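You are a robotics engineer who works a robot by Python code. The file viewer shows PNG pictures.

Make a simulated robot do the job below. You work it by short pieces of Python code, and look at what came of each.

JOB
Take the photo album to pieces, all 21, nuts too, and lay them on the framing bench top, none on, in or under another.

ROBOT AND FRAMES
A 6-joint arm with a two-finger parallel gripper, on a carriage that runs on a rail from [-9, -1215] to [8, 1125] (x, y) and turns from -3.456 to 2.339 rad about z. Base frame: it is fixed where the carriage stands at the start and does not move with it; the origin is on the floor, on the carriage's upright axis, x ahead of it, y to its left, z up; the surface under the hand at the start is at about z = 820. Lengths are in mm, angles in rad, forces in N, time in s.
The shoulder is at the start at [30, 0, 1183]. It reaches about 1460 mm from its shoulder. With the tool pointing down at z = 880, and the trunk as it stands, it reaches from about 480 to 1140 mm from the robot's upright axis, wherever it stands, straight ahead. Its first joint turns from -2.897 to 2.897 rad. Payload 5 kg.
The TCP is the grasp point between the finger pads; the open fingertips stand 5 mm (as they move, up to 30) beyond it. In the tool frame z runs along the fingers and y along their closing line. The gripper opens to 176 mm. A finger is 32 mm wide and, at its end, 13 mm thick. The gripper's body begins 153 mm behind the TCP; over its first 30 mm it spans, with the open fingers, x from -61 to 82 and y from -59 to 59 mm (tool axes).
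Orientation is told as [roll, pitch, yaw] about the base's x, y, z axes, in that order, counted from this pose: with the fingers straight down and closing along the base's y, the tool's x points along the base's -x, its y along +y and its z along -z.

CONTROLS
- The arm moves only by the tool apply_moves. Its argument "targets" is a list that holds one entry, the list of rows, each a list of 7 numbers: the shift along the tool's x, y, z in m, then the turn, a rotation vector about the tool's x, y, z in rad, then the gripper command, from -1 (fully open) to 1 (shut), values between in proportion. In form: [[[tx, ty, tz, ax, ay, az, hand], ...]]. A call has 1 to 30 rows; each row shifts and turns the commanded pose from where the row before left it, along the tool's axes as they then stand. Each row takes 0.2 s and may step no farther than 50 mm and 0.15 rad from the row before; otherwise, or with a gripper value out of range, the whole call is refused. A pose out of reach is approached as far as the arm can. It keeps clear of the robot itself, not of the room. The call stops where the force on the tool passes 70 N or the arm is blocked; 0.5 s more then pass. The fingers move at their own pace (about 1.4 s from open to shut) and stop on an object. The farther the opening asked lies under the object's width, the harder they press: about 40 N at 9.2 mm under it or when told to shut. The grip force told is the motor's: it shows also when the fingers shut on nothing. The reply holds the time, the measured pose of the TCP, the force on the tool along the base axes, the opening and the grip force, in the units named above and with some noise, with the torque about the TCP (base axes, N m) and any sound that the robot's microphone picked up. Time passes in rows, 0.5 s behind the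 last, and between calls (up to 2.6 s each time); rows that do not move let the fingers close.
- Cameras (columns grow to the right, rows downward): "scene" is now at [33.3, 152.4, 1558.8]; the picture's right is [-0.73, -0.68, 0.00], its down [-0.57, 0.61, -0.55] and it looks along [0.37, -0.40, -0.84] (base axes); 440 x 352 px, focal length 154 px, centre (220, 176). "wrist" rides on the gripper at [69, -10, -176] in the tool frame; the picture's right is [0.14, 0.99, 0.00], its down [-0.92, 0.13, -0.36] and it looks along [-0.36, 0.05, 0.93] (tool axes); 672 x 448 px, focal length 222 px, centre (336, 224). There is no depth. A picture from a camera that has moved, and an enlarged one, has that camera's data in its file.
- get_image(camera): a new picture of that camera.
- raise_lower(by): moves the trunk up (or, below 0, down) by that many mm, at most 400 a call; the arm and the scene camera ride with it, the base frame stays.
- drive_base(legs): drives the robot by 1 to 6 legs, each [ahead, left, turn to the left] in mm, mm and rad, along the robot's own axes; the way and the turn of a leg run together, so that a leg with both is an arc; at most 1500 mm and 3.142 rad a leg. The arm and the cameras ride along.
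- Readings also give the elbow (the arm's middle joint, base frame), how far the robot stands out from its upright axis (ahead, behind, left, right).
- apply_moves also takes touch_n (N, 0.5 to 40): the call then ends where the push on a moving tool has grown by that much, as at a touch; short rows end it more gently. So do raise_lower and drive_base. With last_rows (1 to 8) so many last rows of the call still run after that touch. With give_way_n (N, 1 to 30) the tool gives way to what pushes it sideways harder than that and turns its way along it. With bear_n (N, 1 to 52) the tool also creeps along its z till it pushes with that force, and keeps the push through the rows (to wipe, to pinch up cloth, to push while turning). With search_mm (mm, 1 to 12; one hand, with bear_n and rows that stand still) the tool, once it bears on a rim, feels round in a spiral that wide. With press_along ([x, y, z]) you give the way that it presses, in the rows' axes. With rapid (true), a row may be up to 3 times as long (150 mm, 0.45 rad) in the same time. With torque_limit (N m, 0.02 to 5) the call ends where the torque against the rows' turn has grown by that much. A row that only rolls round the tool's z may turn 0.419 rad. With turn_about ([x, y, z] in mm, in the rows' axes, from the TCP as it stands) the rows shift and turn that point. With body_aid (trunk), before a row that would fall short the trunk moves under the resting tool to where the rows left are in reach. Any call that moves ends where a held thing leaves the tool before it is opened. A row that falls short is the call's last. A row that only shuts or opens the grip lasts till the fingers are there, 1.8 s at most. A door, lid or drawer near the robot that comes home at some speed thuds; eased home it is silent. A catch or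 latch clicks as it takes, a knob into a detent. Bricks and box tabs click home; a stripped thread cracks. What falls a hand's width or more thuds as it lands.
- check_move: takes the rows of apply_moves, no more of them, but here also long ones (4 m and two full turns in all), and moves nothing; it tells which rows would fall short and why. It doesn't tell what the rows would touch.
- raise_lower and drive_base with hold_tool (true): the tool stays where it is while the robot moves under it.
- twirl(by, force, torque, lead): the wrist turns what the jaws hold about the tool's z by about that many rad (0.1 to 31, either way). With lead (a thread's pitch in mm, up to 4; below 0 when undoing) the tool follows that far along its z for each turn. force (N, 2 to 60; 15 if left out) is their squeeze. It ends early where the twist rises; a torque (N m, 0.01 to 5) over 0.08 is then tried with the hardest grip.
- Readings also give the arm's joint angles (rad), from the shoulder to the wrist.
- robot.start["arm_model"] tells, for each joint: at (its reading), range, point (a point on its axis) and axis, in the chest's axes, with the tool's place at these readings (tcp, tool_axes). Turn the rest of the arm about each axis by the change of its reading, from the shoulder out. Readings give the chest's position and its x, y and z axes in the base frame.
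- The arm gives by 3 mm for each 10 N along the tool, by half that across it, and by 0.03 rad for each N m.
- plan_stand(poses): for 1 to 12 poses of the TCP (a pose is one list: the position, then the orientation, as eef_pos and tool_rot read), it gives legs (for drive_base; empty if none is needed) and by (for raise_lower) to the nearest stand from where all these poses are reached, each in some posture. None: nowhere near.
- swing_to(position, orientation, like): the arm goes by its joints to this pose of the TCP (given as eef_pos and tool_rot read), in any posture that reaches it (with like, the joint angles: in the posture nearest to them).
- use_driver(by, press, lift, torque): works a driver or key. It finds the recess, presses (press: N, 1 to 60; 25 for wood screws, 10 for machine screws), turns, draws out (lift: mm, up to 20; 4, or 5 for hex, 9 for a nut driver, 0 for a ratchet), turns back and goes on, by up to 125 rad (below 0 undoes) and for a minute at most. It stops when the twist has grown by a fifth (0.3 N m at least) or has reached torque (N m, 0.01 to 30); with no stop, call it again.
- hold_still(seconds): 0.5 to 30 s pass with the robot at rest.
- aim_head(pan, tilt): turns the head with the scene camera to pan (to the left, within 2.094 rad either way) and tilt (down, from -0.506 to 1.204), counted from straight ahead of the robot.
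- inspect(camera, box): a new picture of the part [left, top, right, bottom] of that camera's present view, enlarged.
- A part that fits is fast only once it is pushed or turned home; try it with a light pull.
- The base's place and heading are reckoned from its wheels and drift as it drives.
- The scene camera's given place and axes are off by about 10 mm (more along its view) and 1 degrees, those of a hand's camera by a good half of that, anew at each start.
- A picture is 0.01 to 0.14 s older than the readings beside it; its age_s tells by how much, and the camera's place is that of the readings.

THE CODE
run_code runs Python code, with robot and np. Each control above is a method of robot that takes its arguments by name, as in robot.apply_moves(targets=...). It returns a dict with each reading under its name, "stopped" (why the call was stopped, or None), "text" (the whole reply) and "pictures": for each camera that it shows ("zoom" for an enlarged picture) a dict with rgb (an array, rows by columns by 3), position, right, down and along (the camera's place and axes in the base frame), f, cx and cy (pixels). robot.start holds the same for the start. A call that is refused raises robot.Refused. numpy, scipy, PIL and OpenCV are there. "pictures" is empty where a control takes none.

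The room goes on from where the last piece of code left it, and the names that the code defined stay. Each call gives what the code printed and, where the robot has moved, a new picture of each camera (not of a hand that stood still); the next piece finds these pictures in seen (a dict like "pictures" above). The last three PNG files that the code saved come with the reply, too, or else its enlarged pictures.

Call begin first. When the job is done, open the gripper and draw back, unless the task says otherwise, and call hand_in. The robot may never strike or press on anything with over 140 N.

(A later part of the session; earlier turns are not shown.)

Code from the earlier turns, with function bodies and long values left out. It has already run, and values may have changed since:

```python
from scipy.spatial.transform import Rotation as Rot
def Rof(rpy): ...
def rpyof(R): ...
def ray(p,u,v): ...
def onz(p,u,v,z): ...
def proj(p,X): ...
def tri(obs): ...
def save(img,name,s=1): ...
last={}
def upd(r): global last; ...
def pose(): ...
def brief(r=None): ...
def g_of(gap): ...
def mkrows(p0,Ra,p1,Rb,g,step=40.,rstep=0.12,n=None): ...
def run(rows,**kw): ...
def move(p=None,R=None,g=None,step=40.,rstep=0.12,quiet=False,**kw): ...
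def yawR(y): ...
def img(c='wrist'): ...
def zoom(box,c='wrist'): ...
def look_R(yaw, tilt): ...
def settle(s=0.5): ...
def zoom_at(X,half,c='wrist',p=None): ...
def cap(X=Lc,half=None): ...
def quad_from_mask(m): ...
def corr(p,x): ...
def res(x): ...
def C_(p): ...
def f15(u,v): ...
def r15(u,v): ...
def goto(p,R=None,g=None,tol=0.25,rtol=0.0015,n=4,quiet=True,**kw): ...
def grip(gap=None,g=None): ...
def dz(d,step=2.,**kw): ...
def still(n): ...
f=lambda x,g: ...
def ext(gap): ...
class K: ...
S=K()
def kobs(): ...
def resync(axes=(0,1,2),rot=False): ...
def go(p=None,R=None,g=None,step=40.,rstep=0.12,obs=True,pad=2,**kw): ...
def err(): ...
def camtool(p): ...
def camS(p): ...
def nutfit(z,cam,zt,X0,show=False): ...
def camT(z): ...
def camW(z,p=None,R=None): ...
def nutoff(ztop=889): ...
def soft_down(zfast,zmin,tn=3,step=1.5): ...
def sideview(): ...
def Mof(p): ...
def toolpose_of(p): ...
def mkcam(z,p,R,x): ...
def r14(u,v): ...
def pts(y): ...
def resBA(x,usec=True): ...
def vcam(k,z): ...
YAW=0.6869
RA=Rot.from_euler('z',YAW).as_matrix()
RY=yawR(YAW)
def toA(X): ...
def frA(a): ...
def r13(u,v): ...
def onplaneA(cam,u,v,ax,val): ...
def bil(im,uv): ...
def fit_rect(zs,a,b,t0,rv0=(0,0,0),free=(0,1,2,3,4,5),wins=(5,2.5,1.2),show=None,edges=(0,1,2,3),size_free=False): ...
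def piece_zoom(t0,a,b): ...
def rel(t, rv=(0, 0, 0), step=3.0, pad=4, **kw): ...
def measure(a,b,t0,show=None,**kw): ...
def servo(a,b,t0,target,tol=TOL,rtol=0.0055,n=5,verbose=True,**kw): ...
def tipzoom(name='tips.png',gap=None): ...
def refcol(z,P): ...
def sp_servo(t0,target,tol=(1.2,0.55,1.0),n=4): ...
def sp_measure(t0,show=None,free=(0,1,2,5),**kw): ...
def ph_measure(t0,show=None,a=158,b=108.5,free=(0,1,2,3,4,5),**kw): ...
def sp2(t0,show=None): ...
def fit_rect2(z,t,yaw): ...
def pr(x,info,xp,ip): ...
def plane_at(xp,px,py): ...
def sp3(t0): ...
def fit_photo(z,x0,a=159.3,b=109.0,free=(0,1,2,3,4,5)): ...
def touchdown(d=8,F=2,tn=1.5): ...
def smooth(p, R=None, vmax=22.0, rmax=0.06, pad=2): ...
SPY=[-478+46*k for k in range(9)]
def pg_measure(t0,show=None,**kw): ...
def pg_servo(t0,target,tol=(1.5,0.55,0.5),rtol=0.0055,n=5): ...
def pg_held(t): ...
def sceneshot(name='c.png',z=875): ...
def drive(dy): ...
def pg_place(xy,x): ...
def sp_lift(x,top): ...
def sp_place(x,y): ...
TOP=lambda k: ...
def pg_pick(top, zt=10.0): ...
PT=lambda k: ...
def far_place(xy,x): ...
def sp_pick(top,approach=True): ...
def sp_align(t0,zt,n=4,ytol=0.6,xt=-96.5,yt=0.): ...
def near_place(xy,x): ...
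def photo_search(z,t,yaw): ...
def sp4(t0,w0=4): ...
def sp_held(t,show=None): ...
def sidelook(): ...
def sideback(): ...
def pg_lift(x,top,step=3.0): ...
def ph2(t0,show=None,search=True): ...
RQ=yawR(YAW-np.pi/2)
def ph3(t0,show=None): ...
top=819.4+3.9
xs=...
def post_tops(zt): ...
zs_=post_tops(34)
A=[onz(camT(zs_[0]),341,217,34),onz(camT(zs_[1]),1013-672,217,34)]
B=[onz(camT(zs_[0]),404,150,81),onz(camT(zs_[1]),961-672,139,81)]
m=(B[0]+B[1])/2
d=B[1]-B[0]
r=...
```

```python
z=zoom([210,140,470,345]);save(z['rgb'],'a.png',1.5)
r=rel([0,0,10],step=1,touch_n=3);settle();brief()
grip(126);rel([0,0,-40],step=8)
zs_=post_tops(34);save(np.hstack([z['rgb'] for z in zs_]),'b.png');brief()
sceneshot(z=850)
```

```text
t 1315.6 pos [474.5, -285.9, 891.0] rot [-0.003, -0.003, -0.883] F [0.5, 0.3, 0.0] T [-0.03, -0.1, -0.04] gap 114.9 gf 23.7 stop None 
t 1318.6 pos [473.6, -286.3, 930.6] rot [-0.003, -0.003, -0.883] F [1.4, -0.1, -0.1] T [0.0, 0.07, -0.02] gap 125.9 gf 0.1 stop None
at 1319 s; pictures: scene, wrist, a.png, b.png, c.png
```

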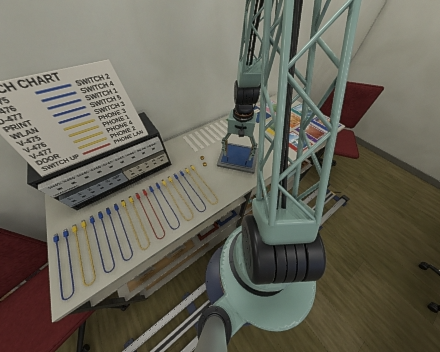

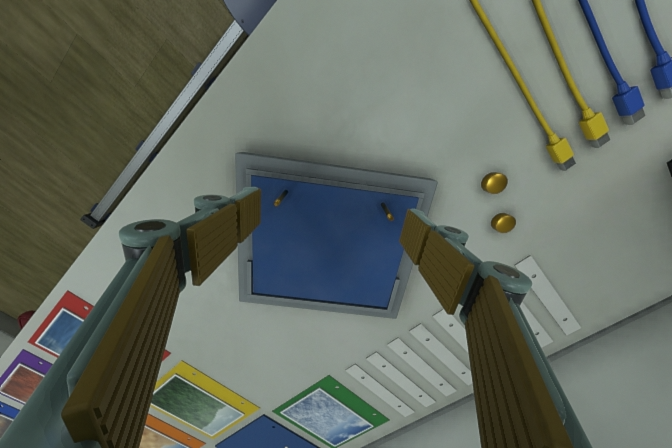

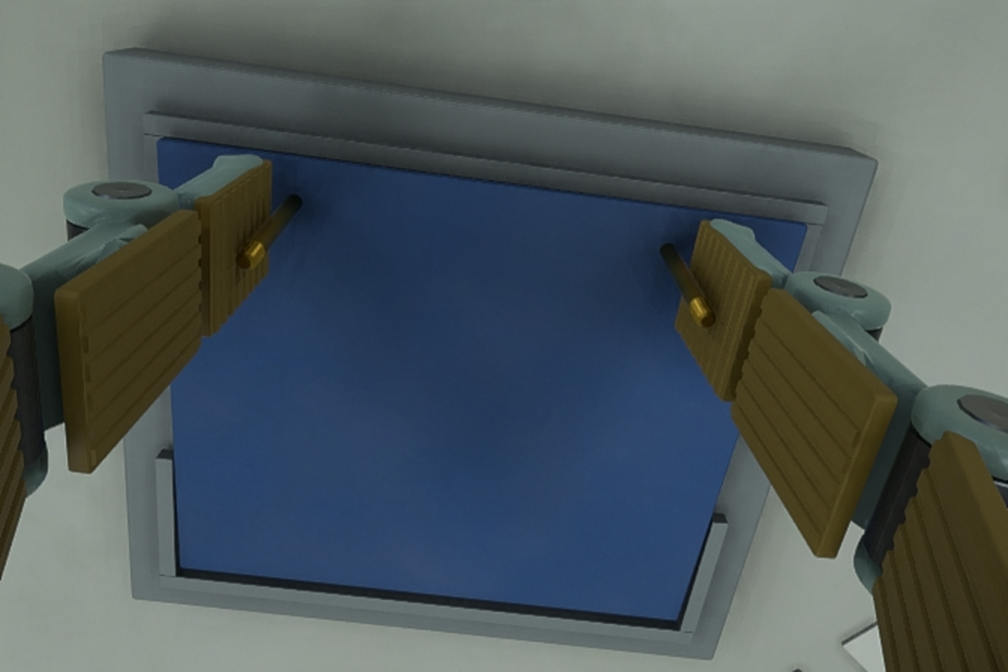

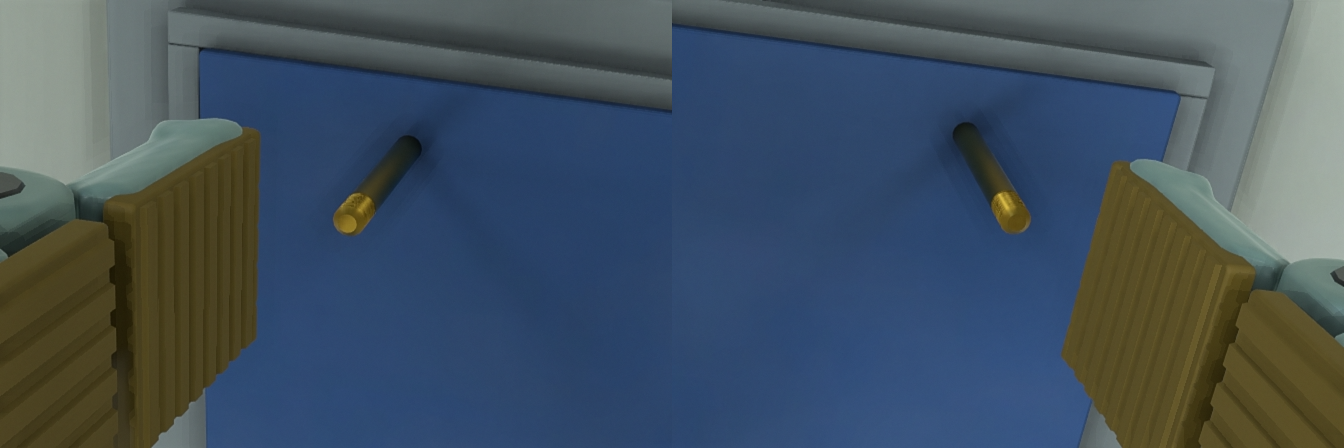

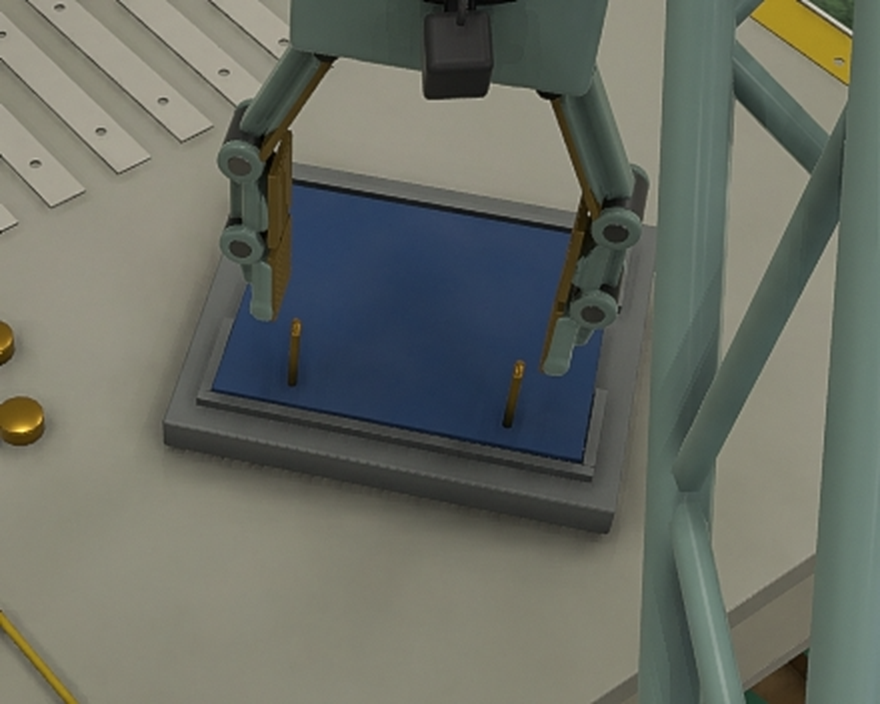

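```python
resync()
A=[onz(camW(zs_[0]),346,223,896),onz(camW(zs_[1]),1015-672,219,896)];B=[onz(camW(zs_[0]),409,147,849),onz(camW(zs_[1]),965-672,134,849)]
print([toA(a) for a in A],[toA(b) for b in B])
RT=Rot.from_rotvec(RA[:,0]*0.031).as_matrix()@yawR(-0.063)
go(S.p+[0,0,30])
PT_=A[1].copy()
go(PT_-RT[:,2]*60,RT,g=g_of(24));go(PT_-RT[:,2]*38,pad=4)
z=zoom([278,160,390,235]);save(z['rgb'],'a.png',1.5);zp=z;brief()
```

```text
[array([-55.06,  69.32, 896.  ]), array([ 54.51,  70.42, 896.  ])] [array([-55.32,  70.42, 849.  ]), array([ 55.46,  70.84, 849.  ])]
t 1322.7 pos [516.7, -252.4, 934.4] rot [0.022, 0.019, -0.064] F [-0.8, 0.4, 0.7] T [-0.02, -0.02, 0.03] gap 24.5 gf 0.0 stop None
at 1323 s; pictures: scene, wrist, a.png
```

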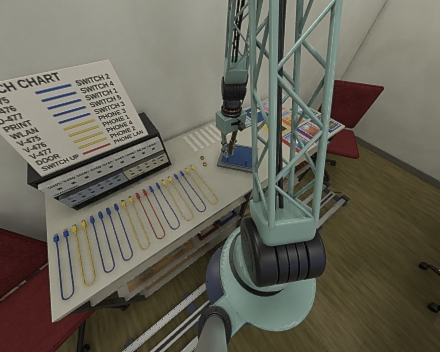

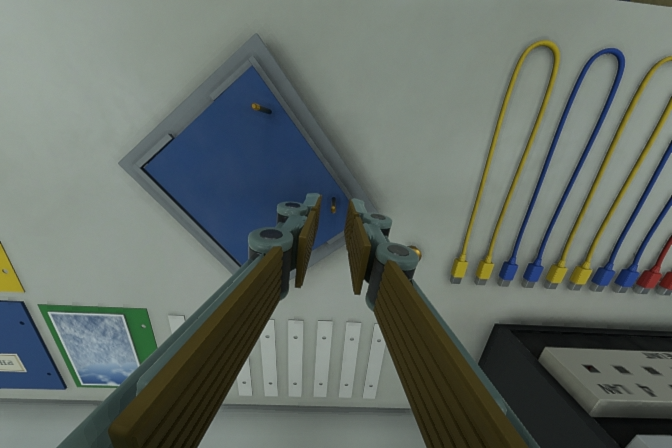

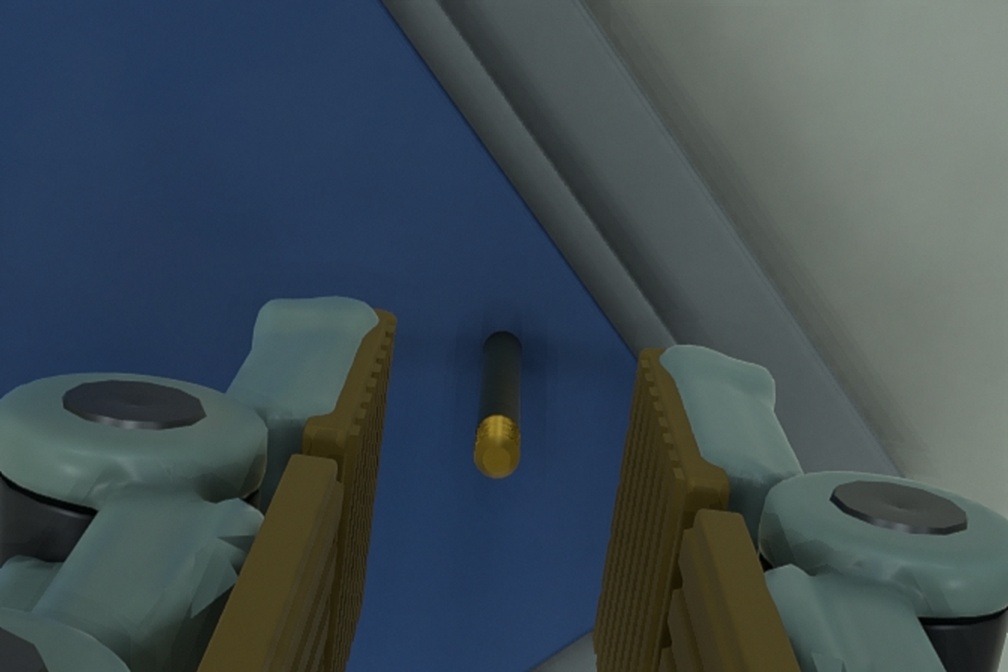

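```python
a=onz(camT(zp),*f15(497,458),38);b=onz(camT(zp),*f15(502,349),85);print(a,b)
m=(a*2+b)/3
rel([m[0],m[1],0]);grip(14)
r=rel([0,0,39],step=3,touch_n=3);settle();brief()
if not r['stopped']:
    grip(g=1.0);settle();brief()
    r=go(S.p+[0,0,12],step=1.5,touch_n=6);settle(1.5);brief();print(last['mean force'])
sceneshot(z=850)
save(zoom([100,20,400,260])['rgb'],'a.png',1.5)
```

```text
[-0.41 -0.4  38.  ] [-0.84 -0.31 85.  ]
t 1328.4 pos [515.6, -250.9, 895.7] rot [0.022, 0.019, -0.064] F [-0.2, 0.1, -0.8] T [0.04, 0.0, 0.03] gap 14.5 gf 0.1 stop None 
t 1330.1 pos [515.7, -250.9, 895.5] rot [0.022, 0.019, -0.064] F [0.6, 0.0, -0.1] T [0.0, -0.04, 0.01] gap 4.9 gf 36.7 stop None 
t 1333.6 pos [517.7, -252.9, 906.1] rot [0.027, 0.019, -0.066] F [-1.0, 0.1, -1.5] T [0.11, -0.01, 0.02] gap 4.9 gf 36.8 stop None 
[-0.04, -0.12, -1.26]
at 1334 s; pictures: scene, wrist, c.png, a.png
```

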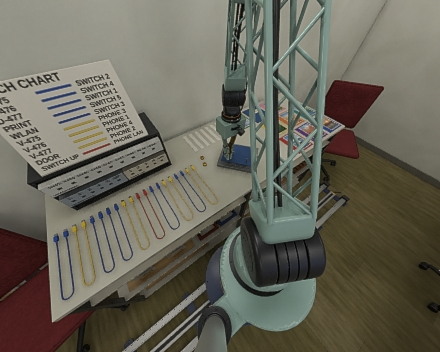

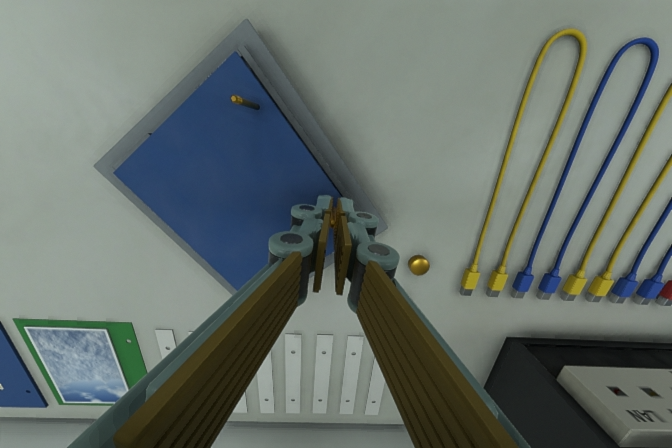

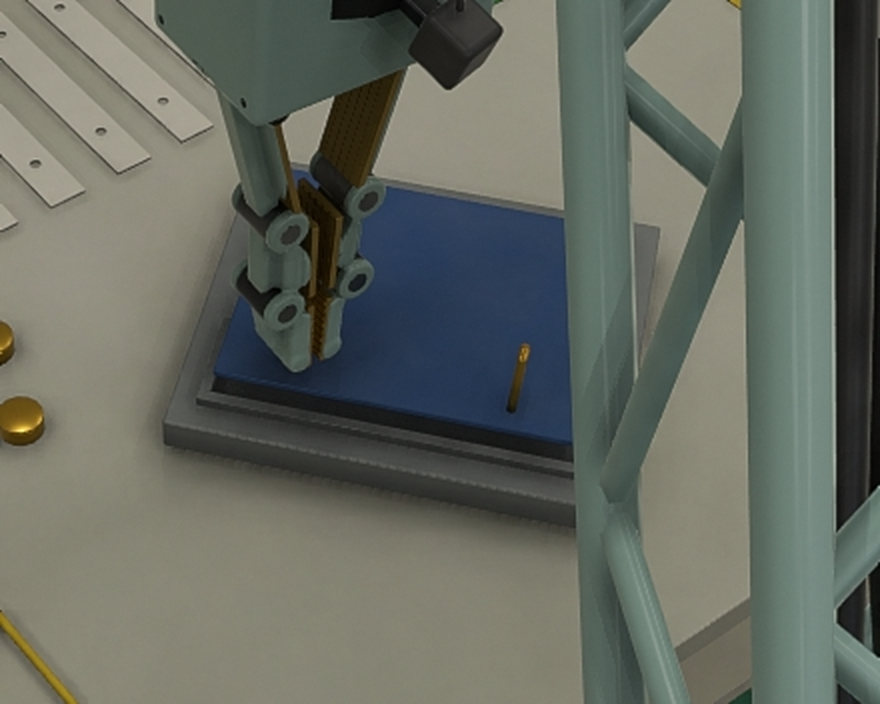

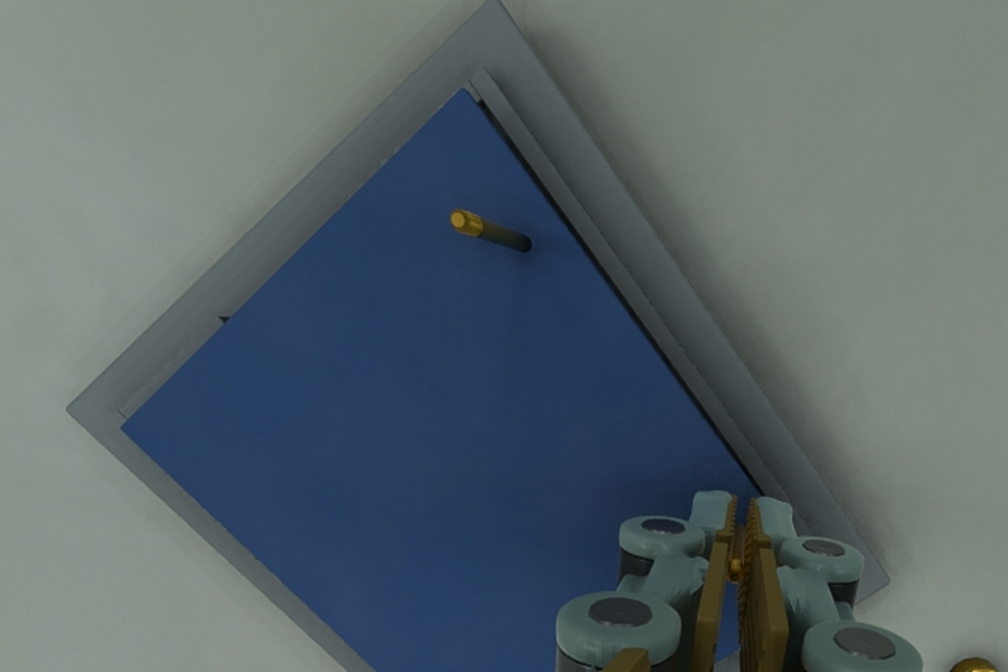

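```python
resync(rot=True)
smooth(S.p+[0,0,25],vmax=6)
smooth(S.p+[0,0,0.1],yawR(-0.063),rmax=0.01)
smooth([657,-521,925],yawR(-0.063-YAW),vmax=14,rmax=0.04)
smooth([657,-521,890],vmax=6,pad=3);settle();brief();print(last['mean force'])
w=img();save(w['rgb'],'a.png',1.5);wc=camW(w)
zs=zoom_at(np.array([600,-540,840.]),50,c='scene');save(zs['rgb'],'c.png',2)
```

```text
t 1346.6 pos [656.6, -520.7, 890.8] rot [-0.005, -0.006, -0.744] F [0.6, -1.0, -2.0] T [0.06, -0.07, 0.01] gap 4.9 gf 36.7 stop None 
[-0.02, -0.04, -1.06]
at 1347 s; pictures: scene, wrist, a.png, c.png
```

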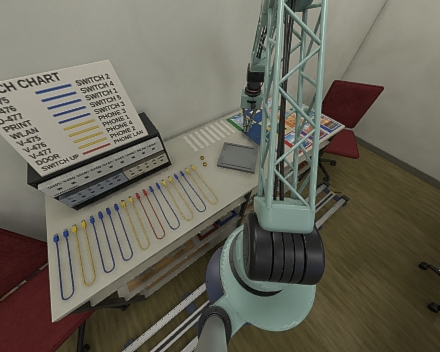

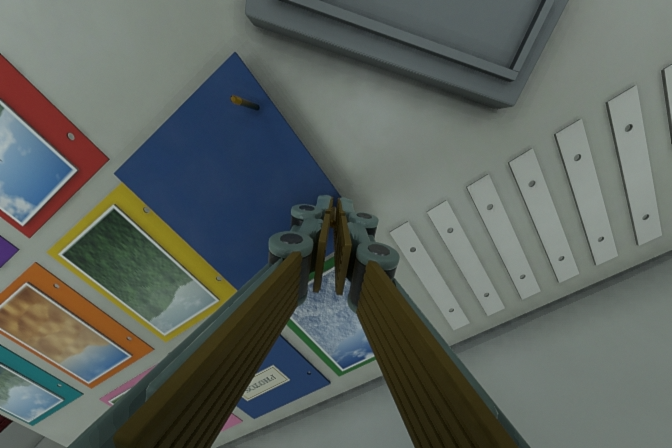

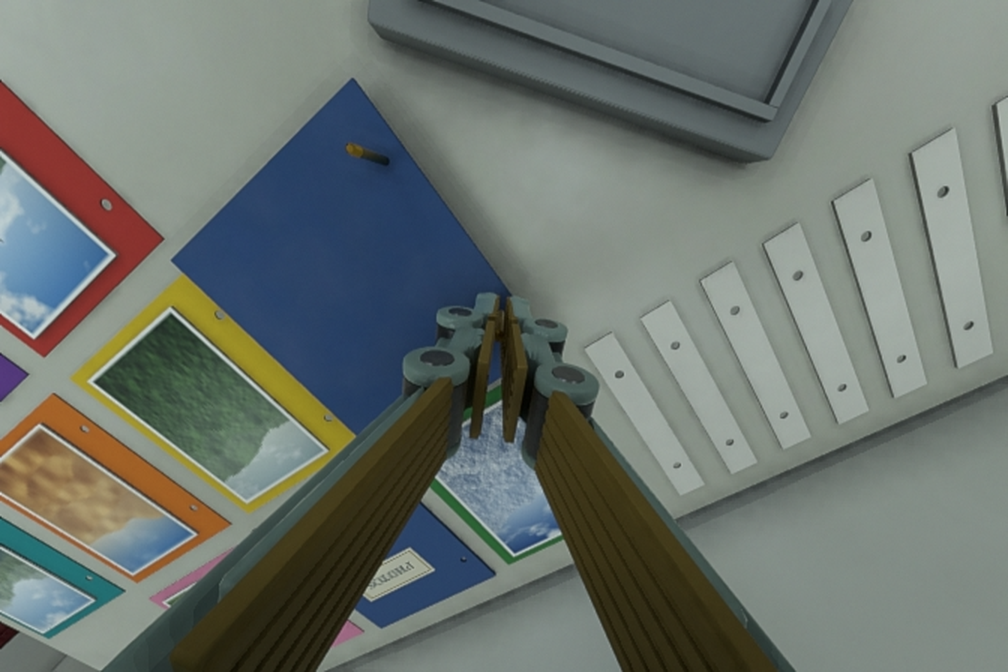

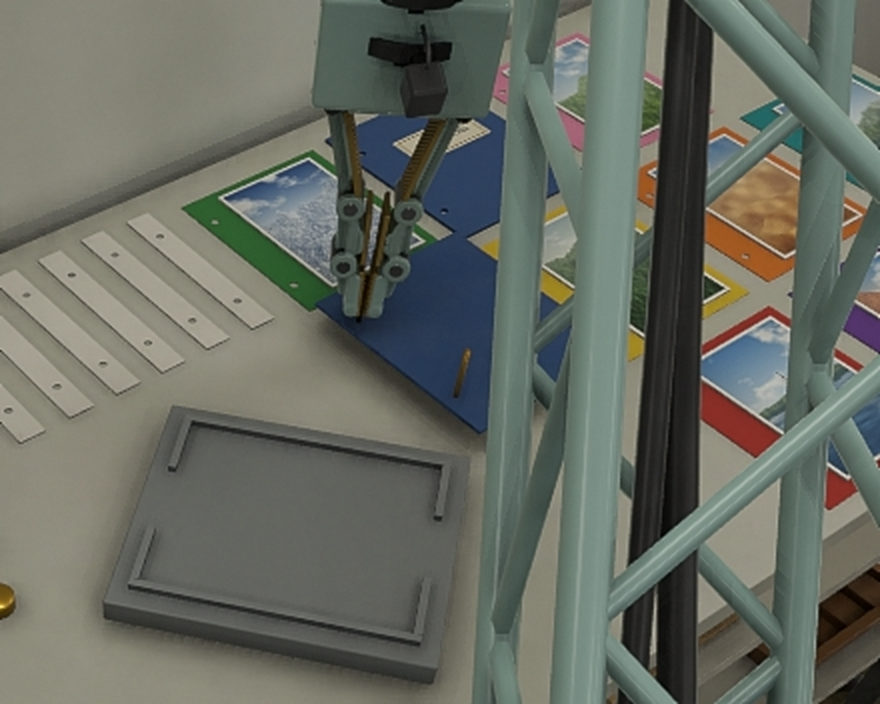

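```python
c1=onz(wc,235,52,845);c2=onz(wc,114,174,845);print(c1,c2,np.linalg.norm(c1-c2))
print('yellow',onz(wc,72/1.5,378/1.5,821),onz(wc,180/1.5,277/1.5,821),'red',onz(wc,164/1.5,239/1.5,821),'jig',onz(wc,380/1.5,38/1.5,820))
go([S.p[0],S.p[1],876],step=4)
r=go([S.p[0],S.p[1],858],step=1.0,touch_n=2.5);settle(1);brief();print(last['mean force'])
wc=camW(img());print(onz(wc,235,52,822.4),onz(wc,114,174,822.4))
```

```text
[ 508.19 -511.33  845.  ] [ 511.53 -671.71  845.  ] 160.40785126139022
yellow [ 512.07 -840.37  821.  ] [ 511.46 -698.08  821.  ] red [ 489.14 -684.59  821.  ] jig [ 492.18 -489.24  820.  ]
t 1351.4 pos [656.3, -520.2, 867.5] rot [-0.006, -0.007, -0.746] F [0.4, 0.7, -0.4] T [-0.01, 0.02, 0.0] gap 4.9 gf 36.6 stop None 
[0.03, 0.34, -0.06]
[ 508.25 -510.49  822.4 ] [ 511.15 -670.53  822.4 ]
at 1351 s; pictures: scene, wrist
```

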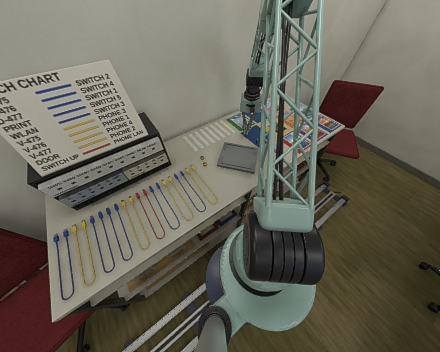

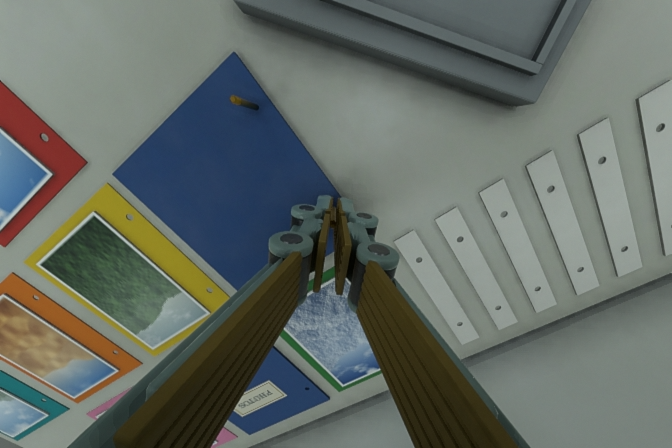

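```python
grip(20);rel([0,0,-12],step=4);go(S.p+[0,0,60],step=15)
go([600,-560,1060],yawR(0),g=-1)
go([560,-480,1120],yawR(0),pad=4);Wa=img();save(Wa['rgb'],'a.png',1.8)
go([560,-860,1100],yawR(0),pad=4);Wb=img();save(Wb['rgb'],'b.png',1.8);brief()
```

```text
t 1361.7 pos [560.2, -858.7, 1100.4] rot [0.001, -0.001, -0.005] F [0.1, 0.5, -0.5] T [0.0, 0.0, 0.0] gap 175.7 gf 0.1 stop None
at 1362 s; pictures: scene, wrist, a.png, b.png
```

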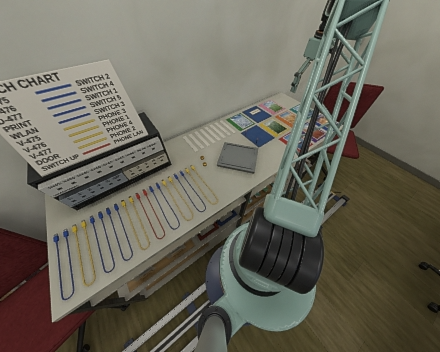

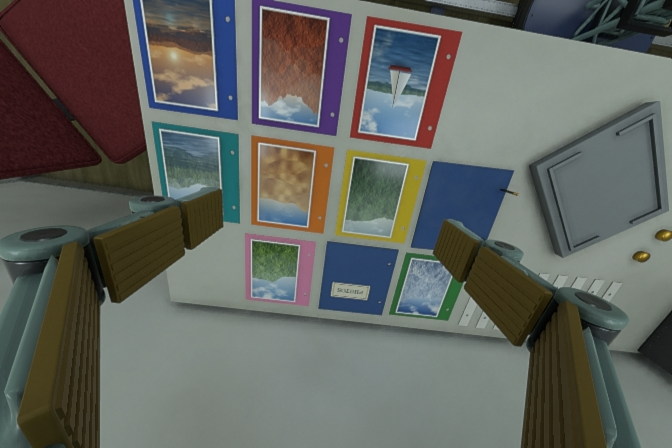

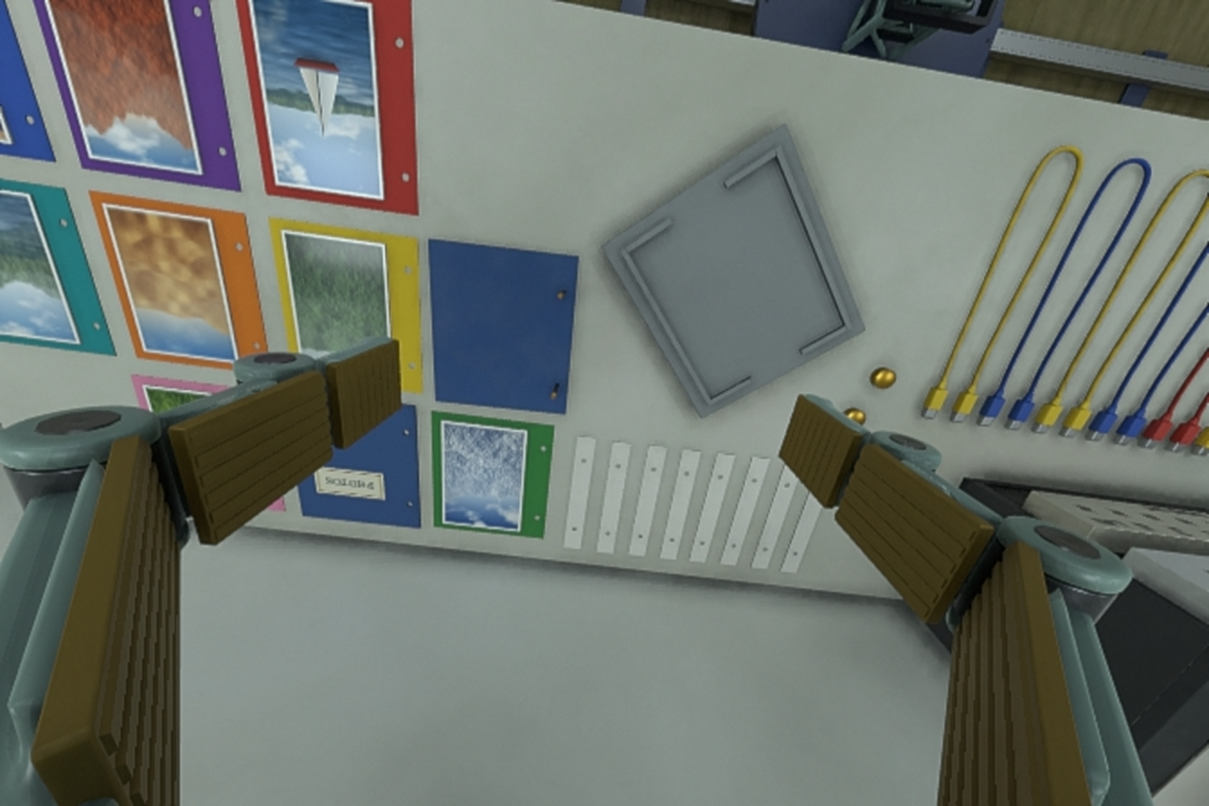

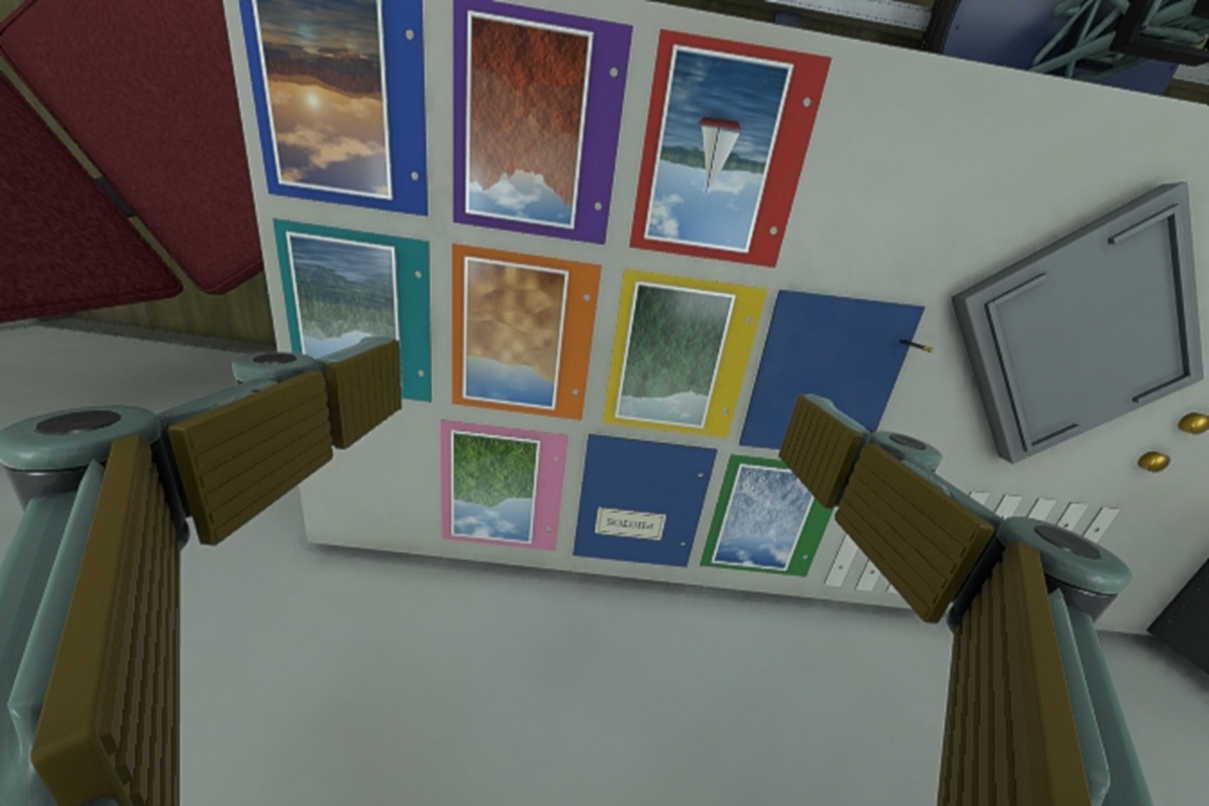

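```python
go([620,-760,1000],yawR(0))
go([680,-775,930],look_R(0,0.65),pad=4);settle();brief()
w=img()
za=zoom_at([712,-710,822],56,p=w);zb=zoom_at([712,-840,822],56,p=w);zc=zoom_at([832,-785,822],56,p=w);zd=zoom_at([560,-668,822],56,p=w)
save(np.vstack([np.hstack([za['rgb'][::-1,::-1],zb['rgb'][::-1,::-1]]),np.hstack([zc['rgb'][::-1,::-1],zd['rgb'][::-1,::-1]])]),'a.png')
go([640,-700,990],look_R(0,0.3))
go([520,-590,940],look_R(0,0.55),pad=4);settle();w=img()
za=zoom_at([510,-525,830],56,p=w);zb=zoom_at([510,-655,822],56,p=w)
save(np.hstack([za['rgb'][::-1,::-1],zb['rgb'][::-1,::-1]]),'b.png')
go([540,-420,990],look_R(0.4,0.4))
go([540,-290,935],look_R(0.7,0.6),pad=4);settle();w=img()
za=zoom_at([620,-142,825],56,p=w);zb=zoom_at(frA([-80,0,841]),90,p=w)
save(np.hstack([za['rgb'][::-1,::-1],zb['rgb'][::-1,::-1]]),'c.png')
```

```text
t 1365.8 pos [677.7, -776.9, 931.3] rot [0.0, -0.65, 0.003] F [-0.2, -0.2, -0.1] T [-0.02, 0.03, 0.04] gap 175.7 gf 0.0 stop None
at 1373 s; pictures: scene, wrist, a.png, b.png, c.png
```

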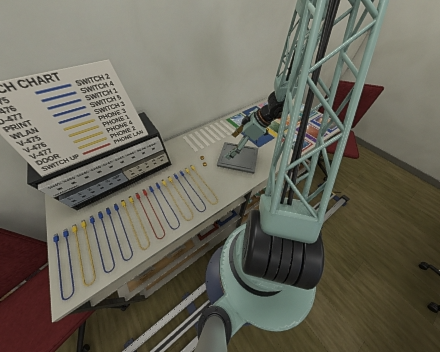

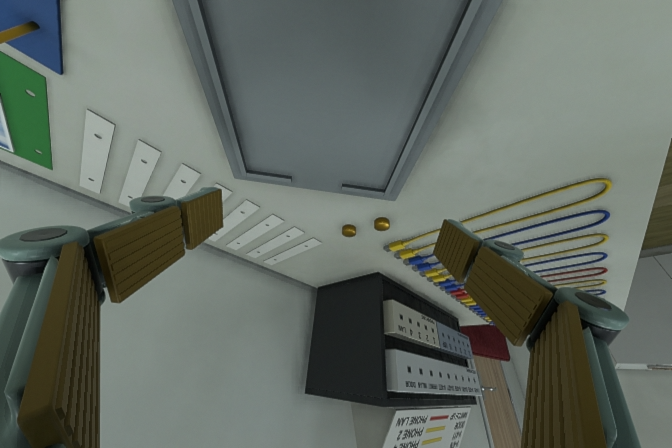

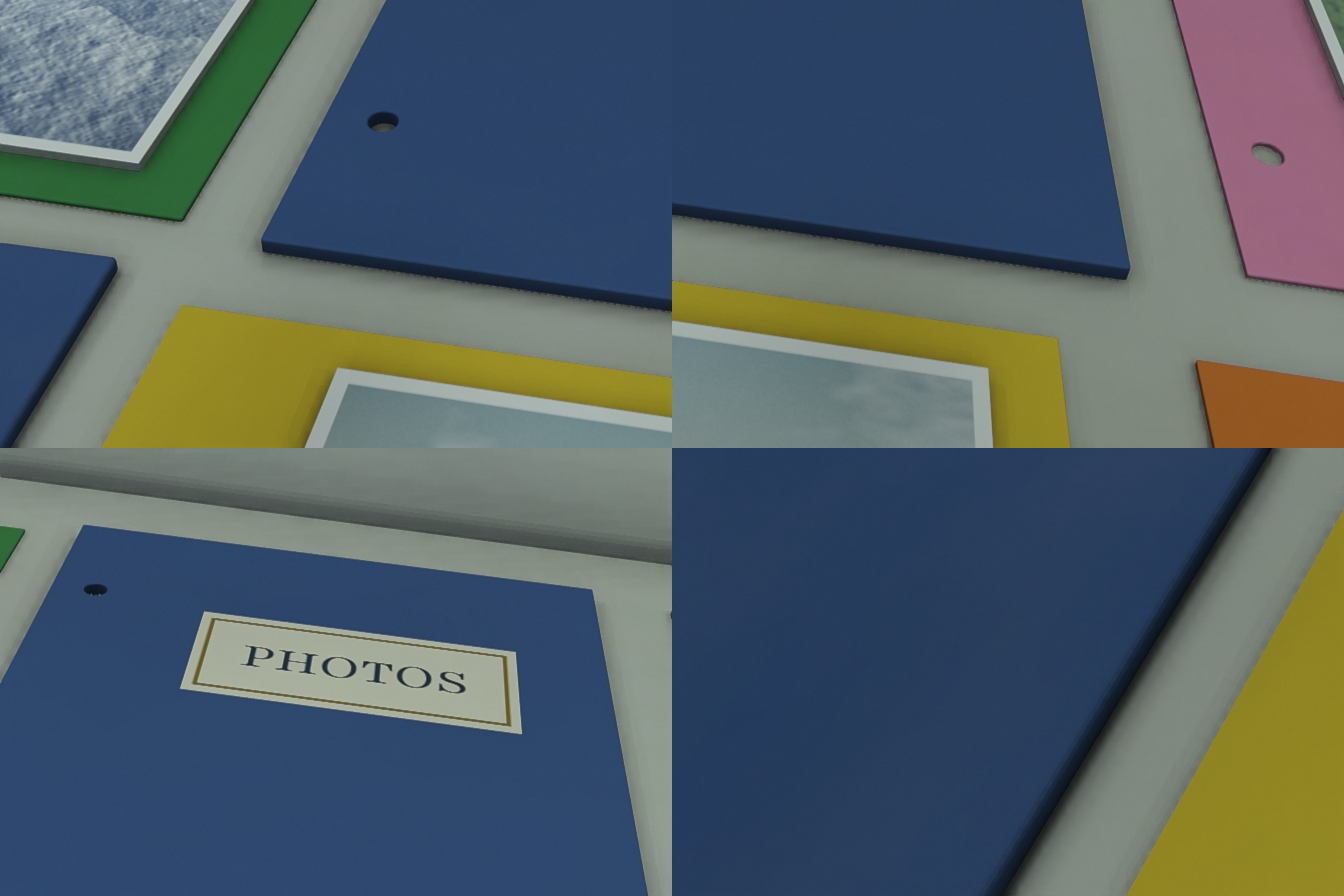

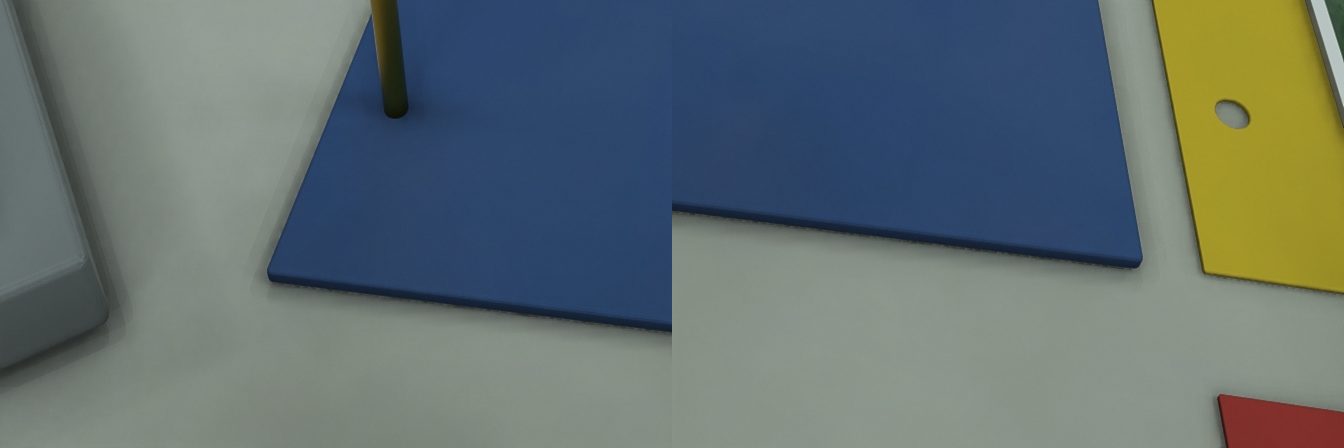

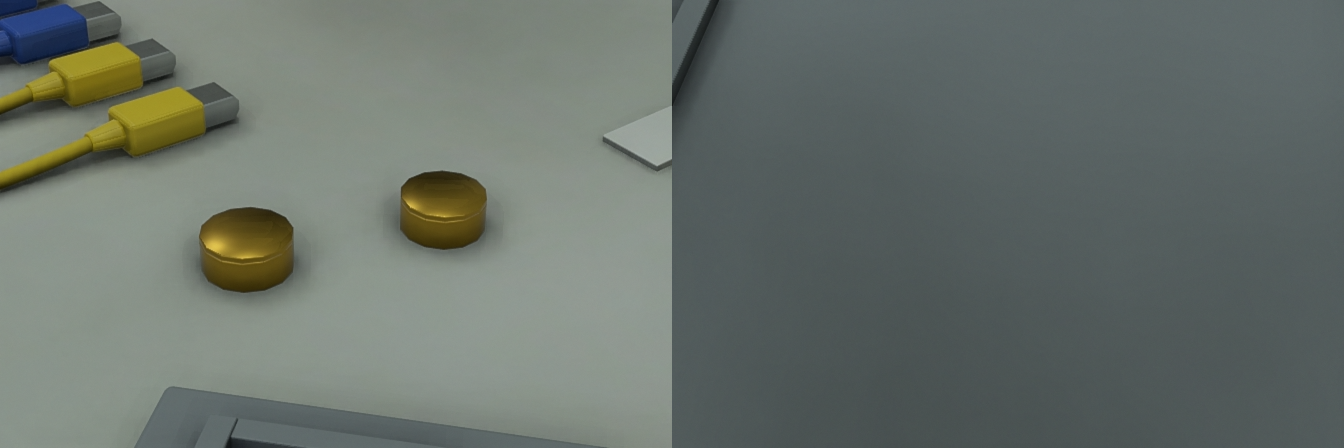

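```python
go([600,-320,990],look_R(0.2,0.4))
go([680,-320,940],look_R(0,0.6),pad=4);settle();w=img()
za=zoom_at([725,-225,822],90,p=w);zb=zoom_at([725,-410,822],90,p=w)
save(np.hstack([za['rgb'][::-1,::-1],zb['rgb'][::-1,::-1]]),'a.png')
go([600,-380,1020],look_R(0,0.2))
go([540,-530,1120],yawR(0),g=-1,pad=4);settle(2);brief()
zs=zoom([170,80,350,200],'scene');save(zs['rgb'],'b.png',2.4)
```

```text
t 1383.3 pos [539.8, -529.9, 1119.2] rot [0.0, -0.002, 0.001] F [1.4, -0.6, 0.2] T [0.01, 0.02, -0.02] gap 175.7 gf 0.0 stop None
at 1383 s; pictures: scene, wrist, a.png, b.png
```

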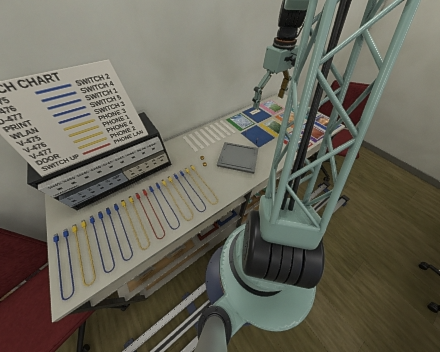

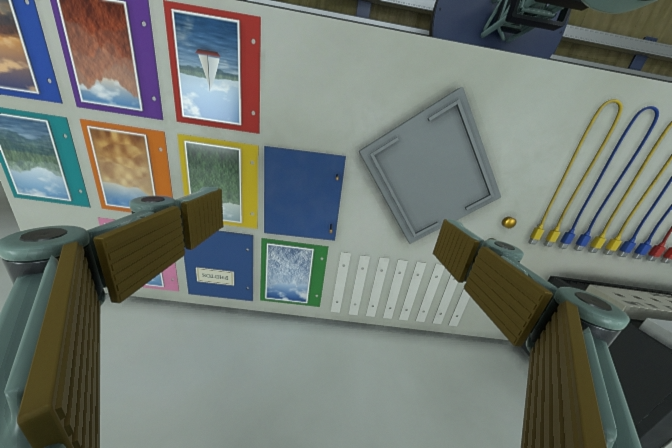

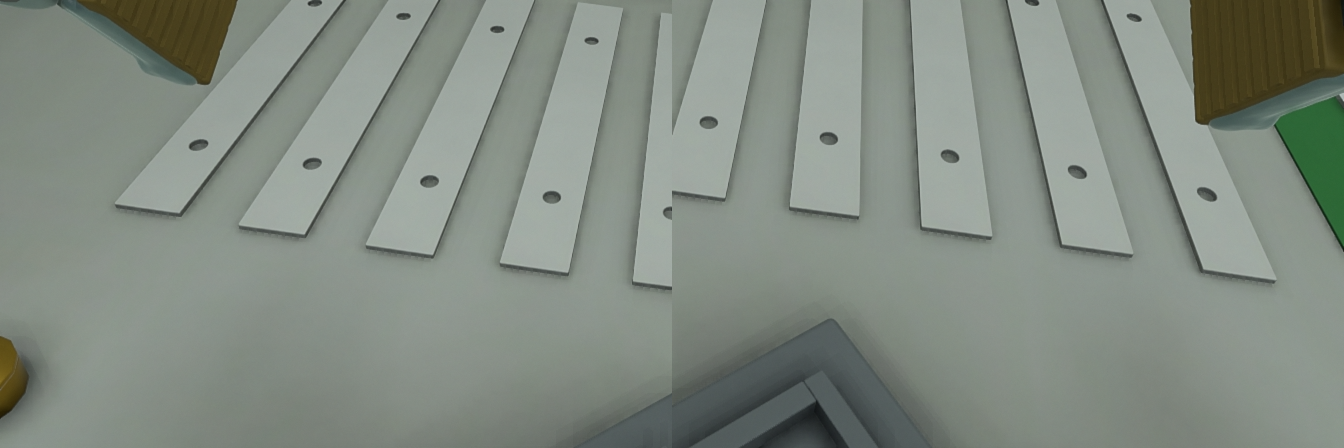

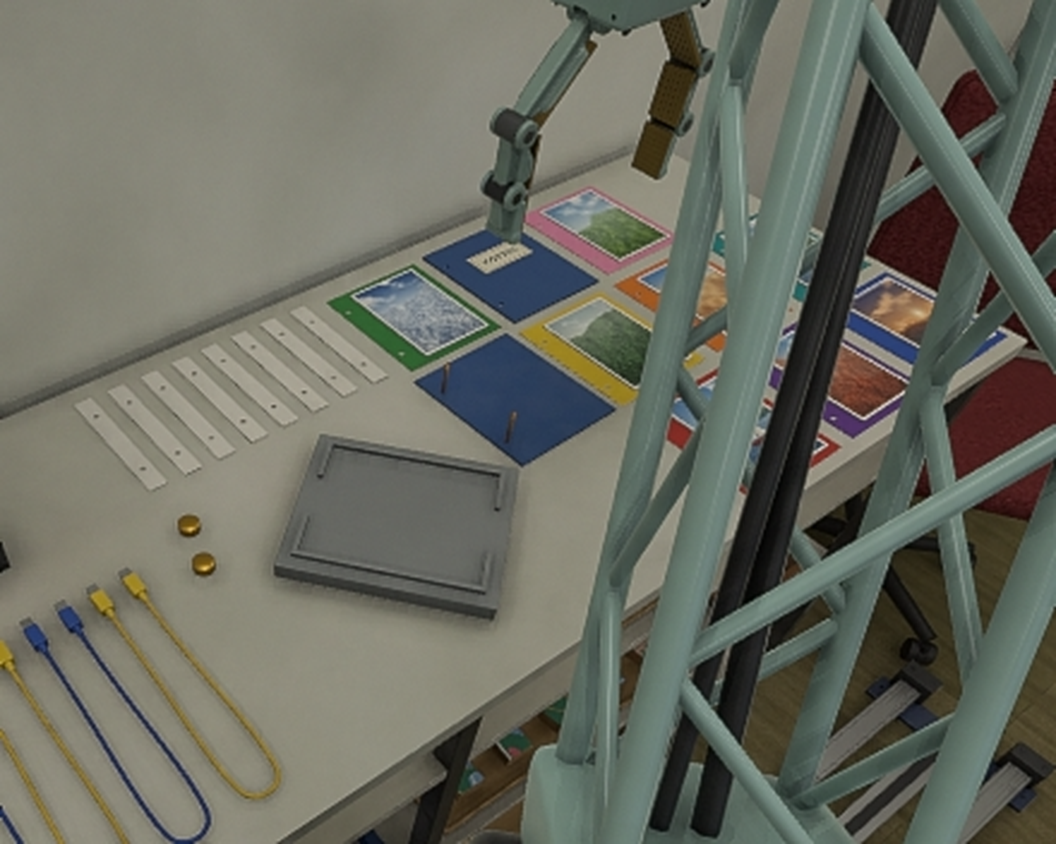

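Request:
hand_in()

```text
Handed in.
```

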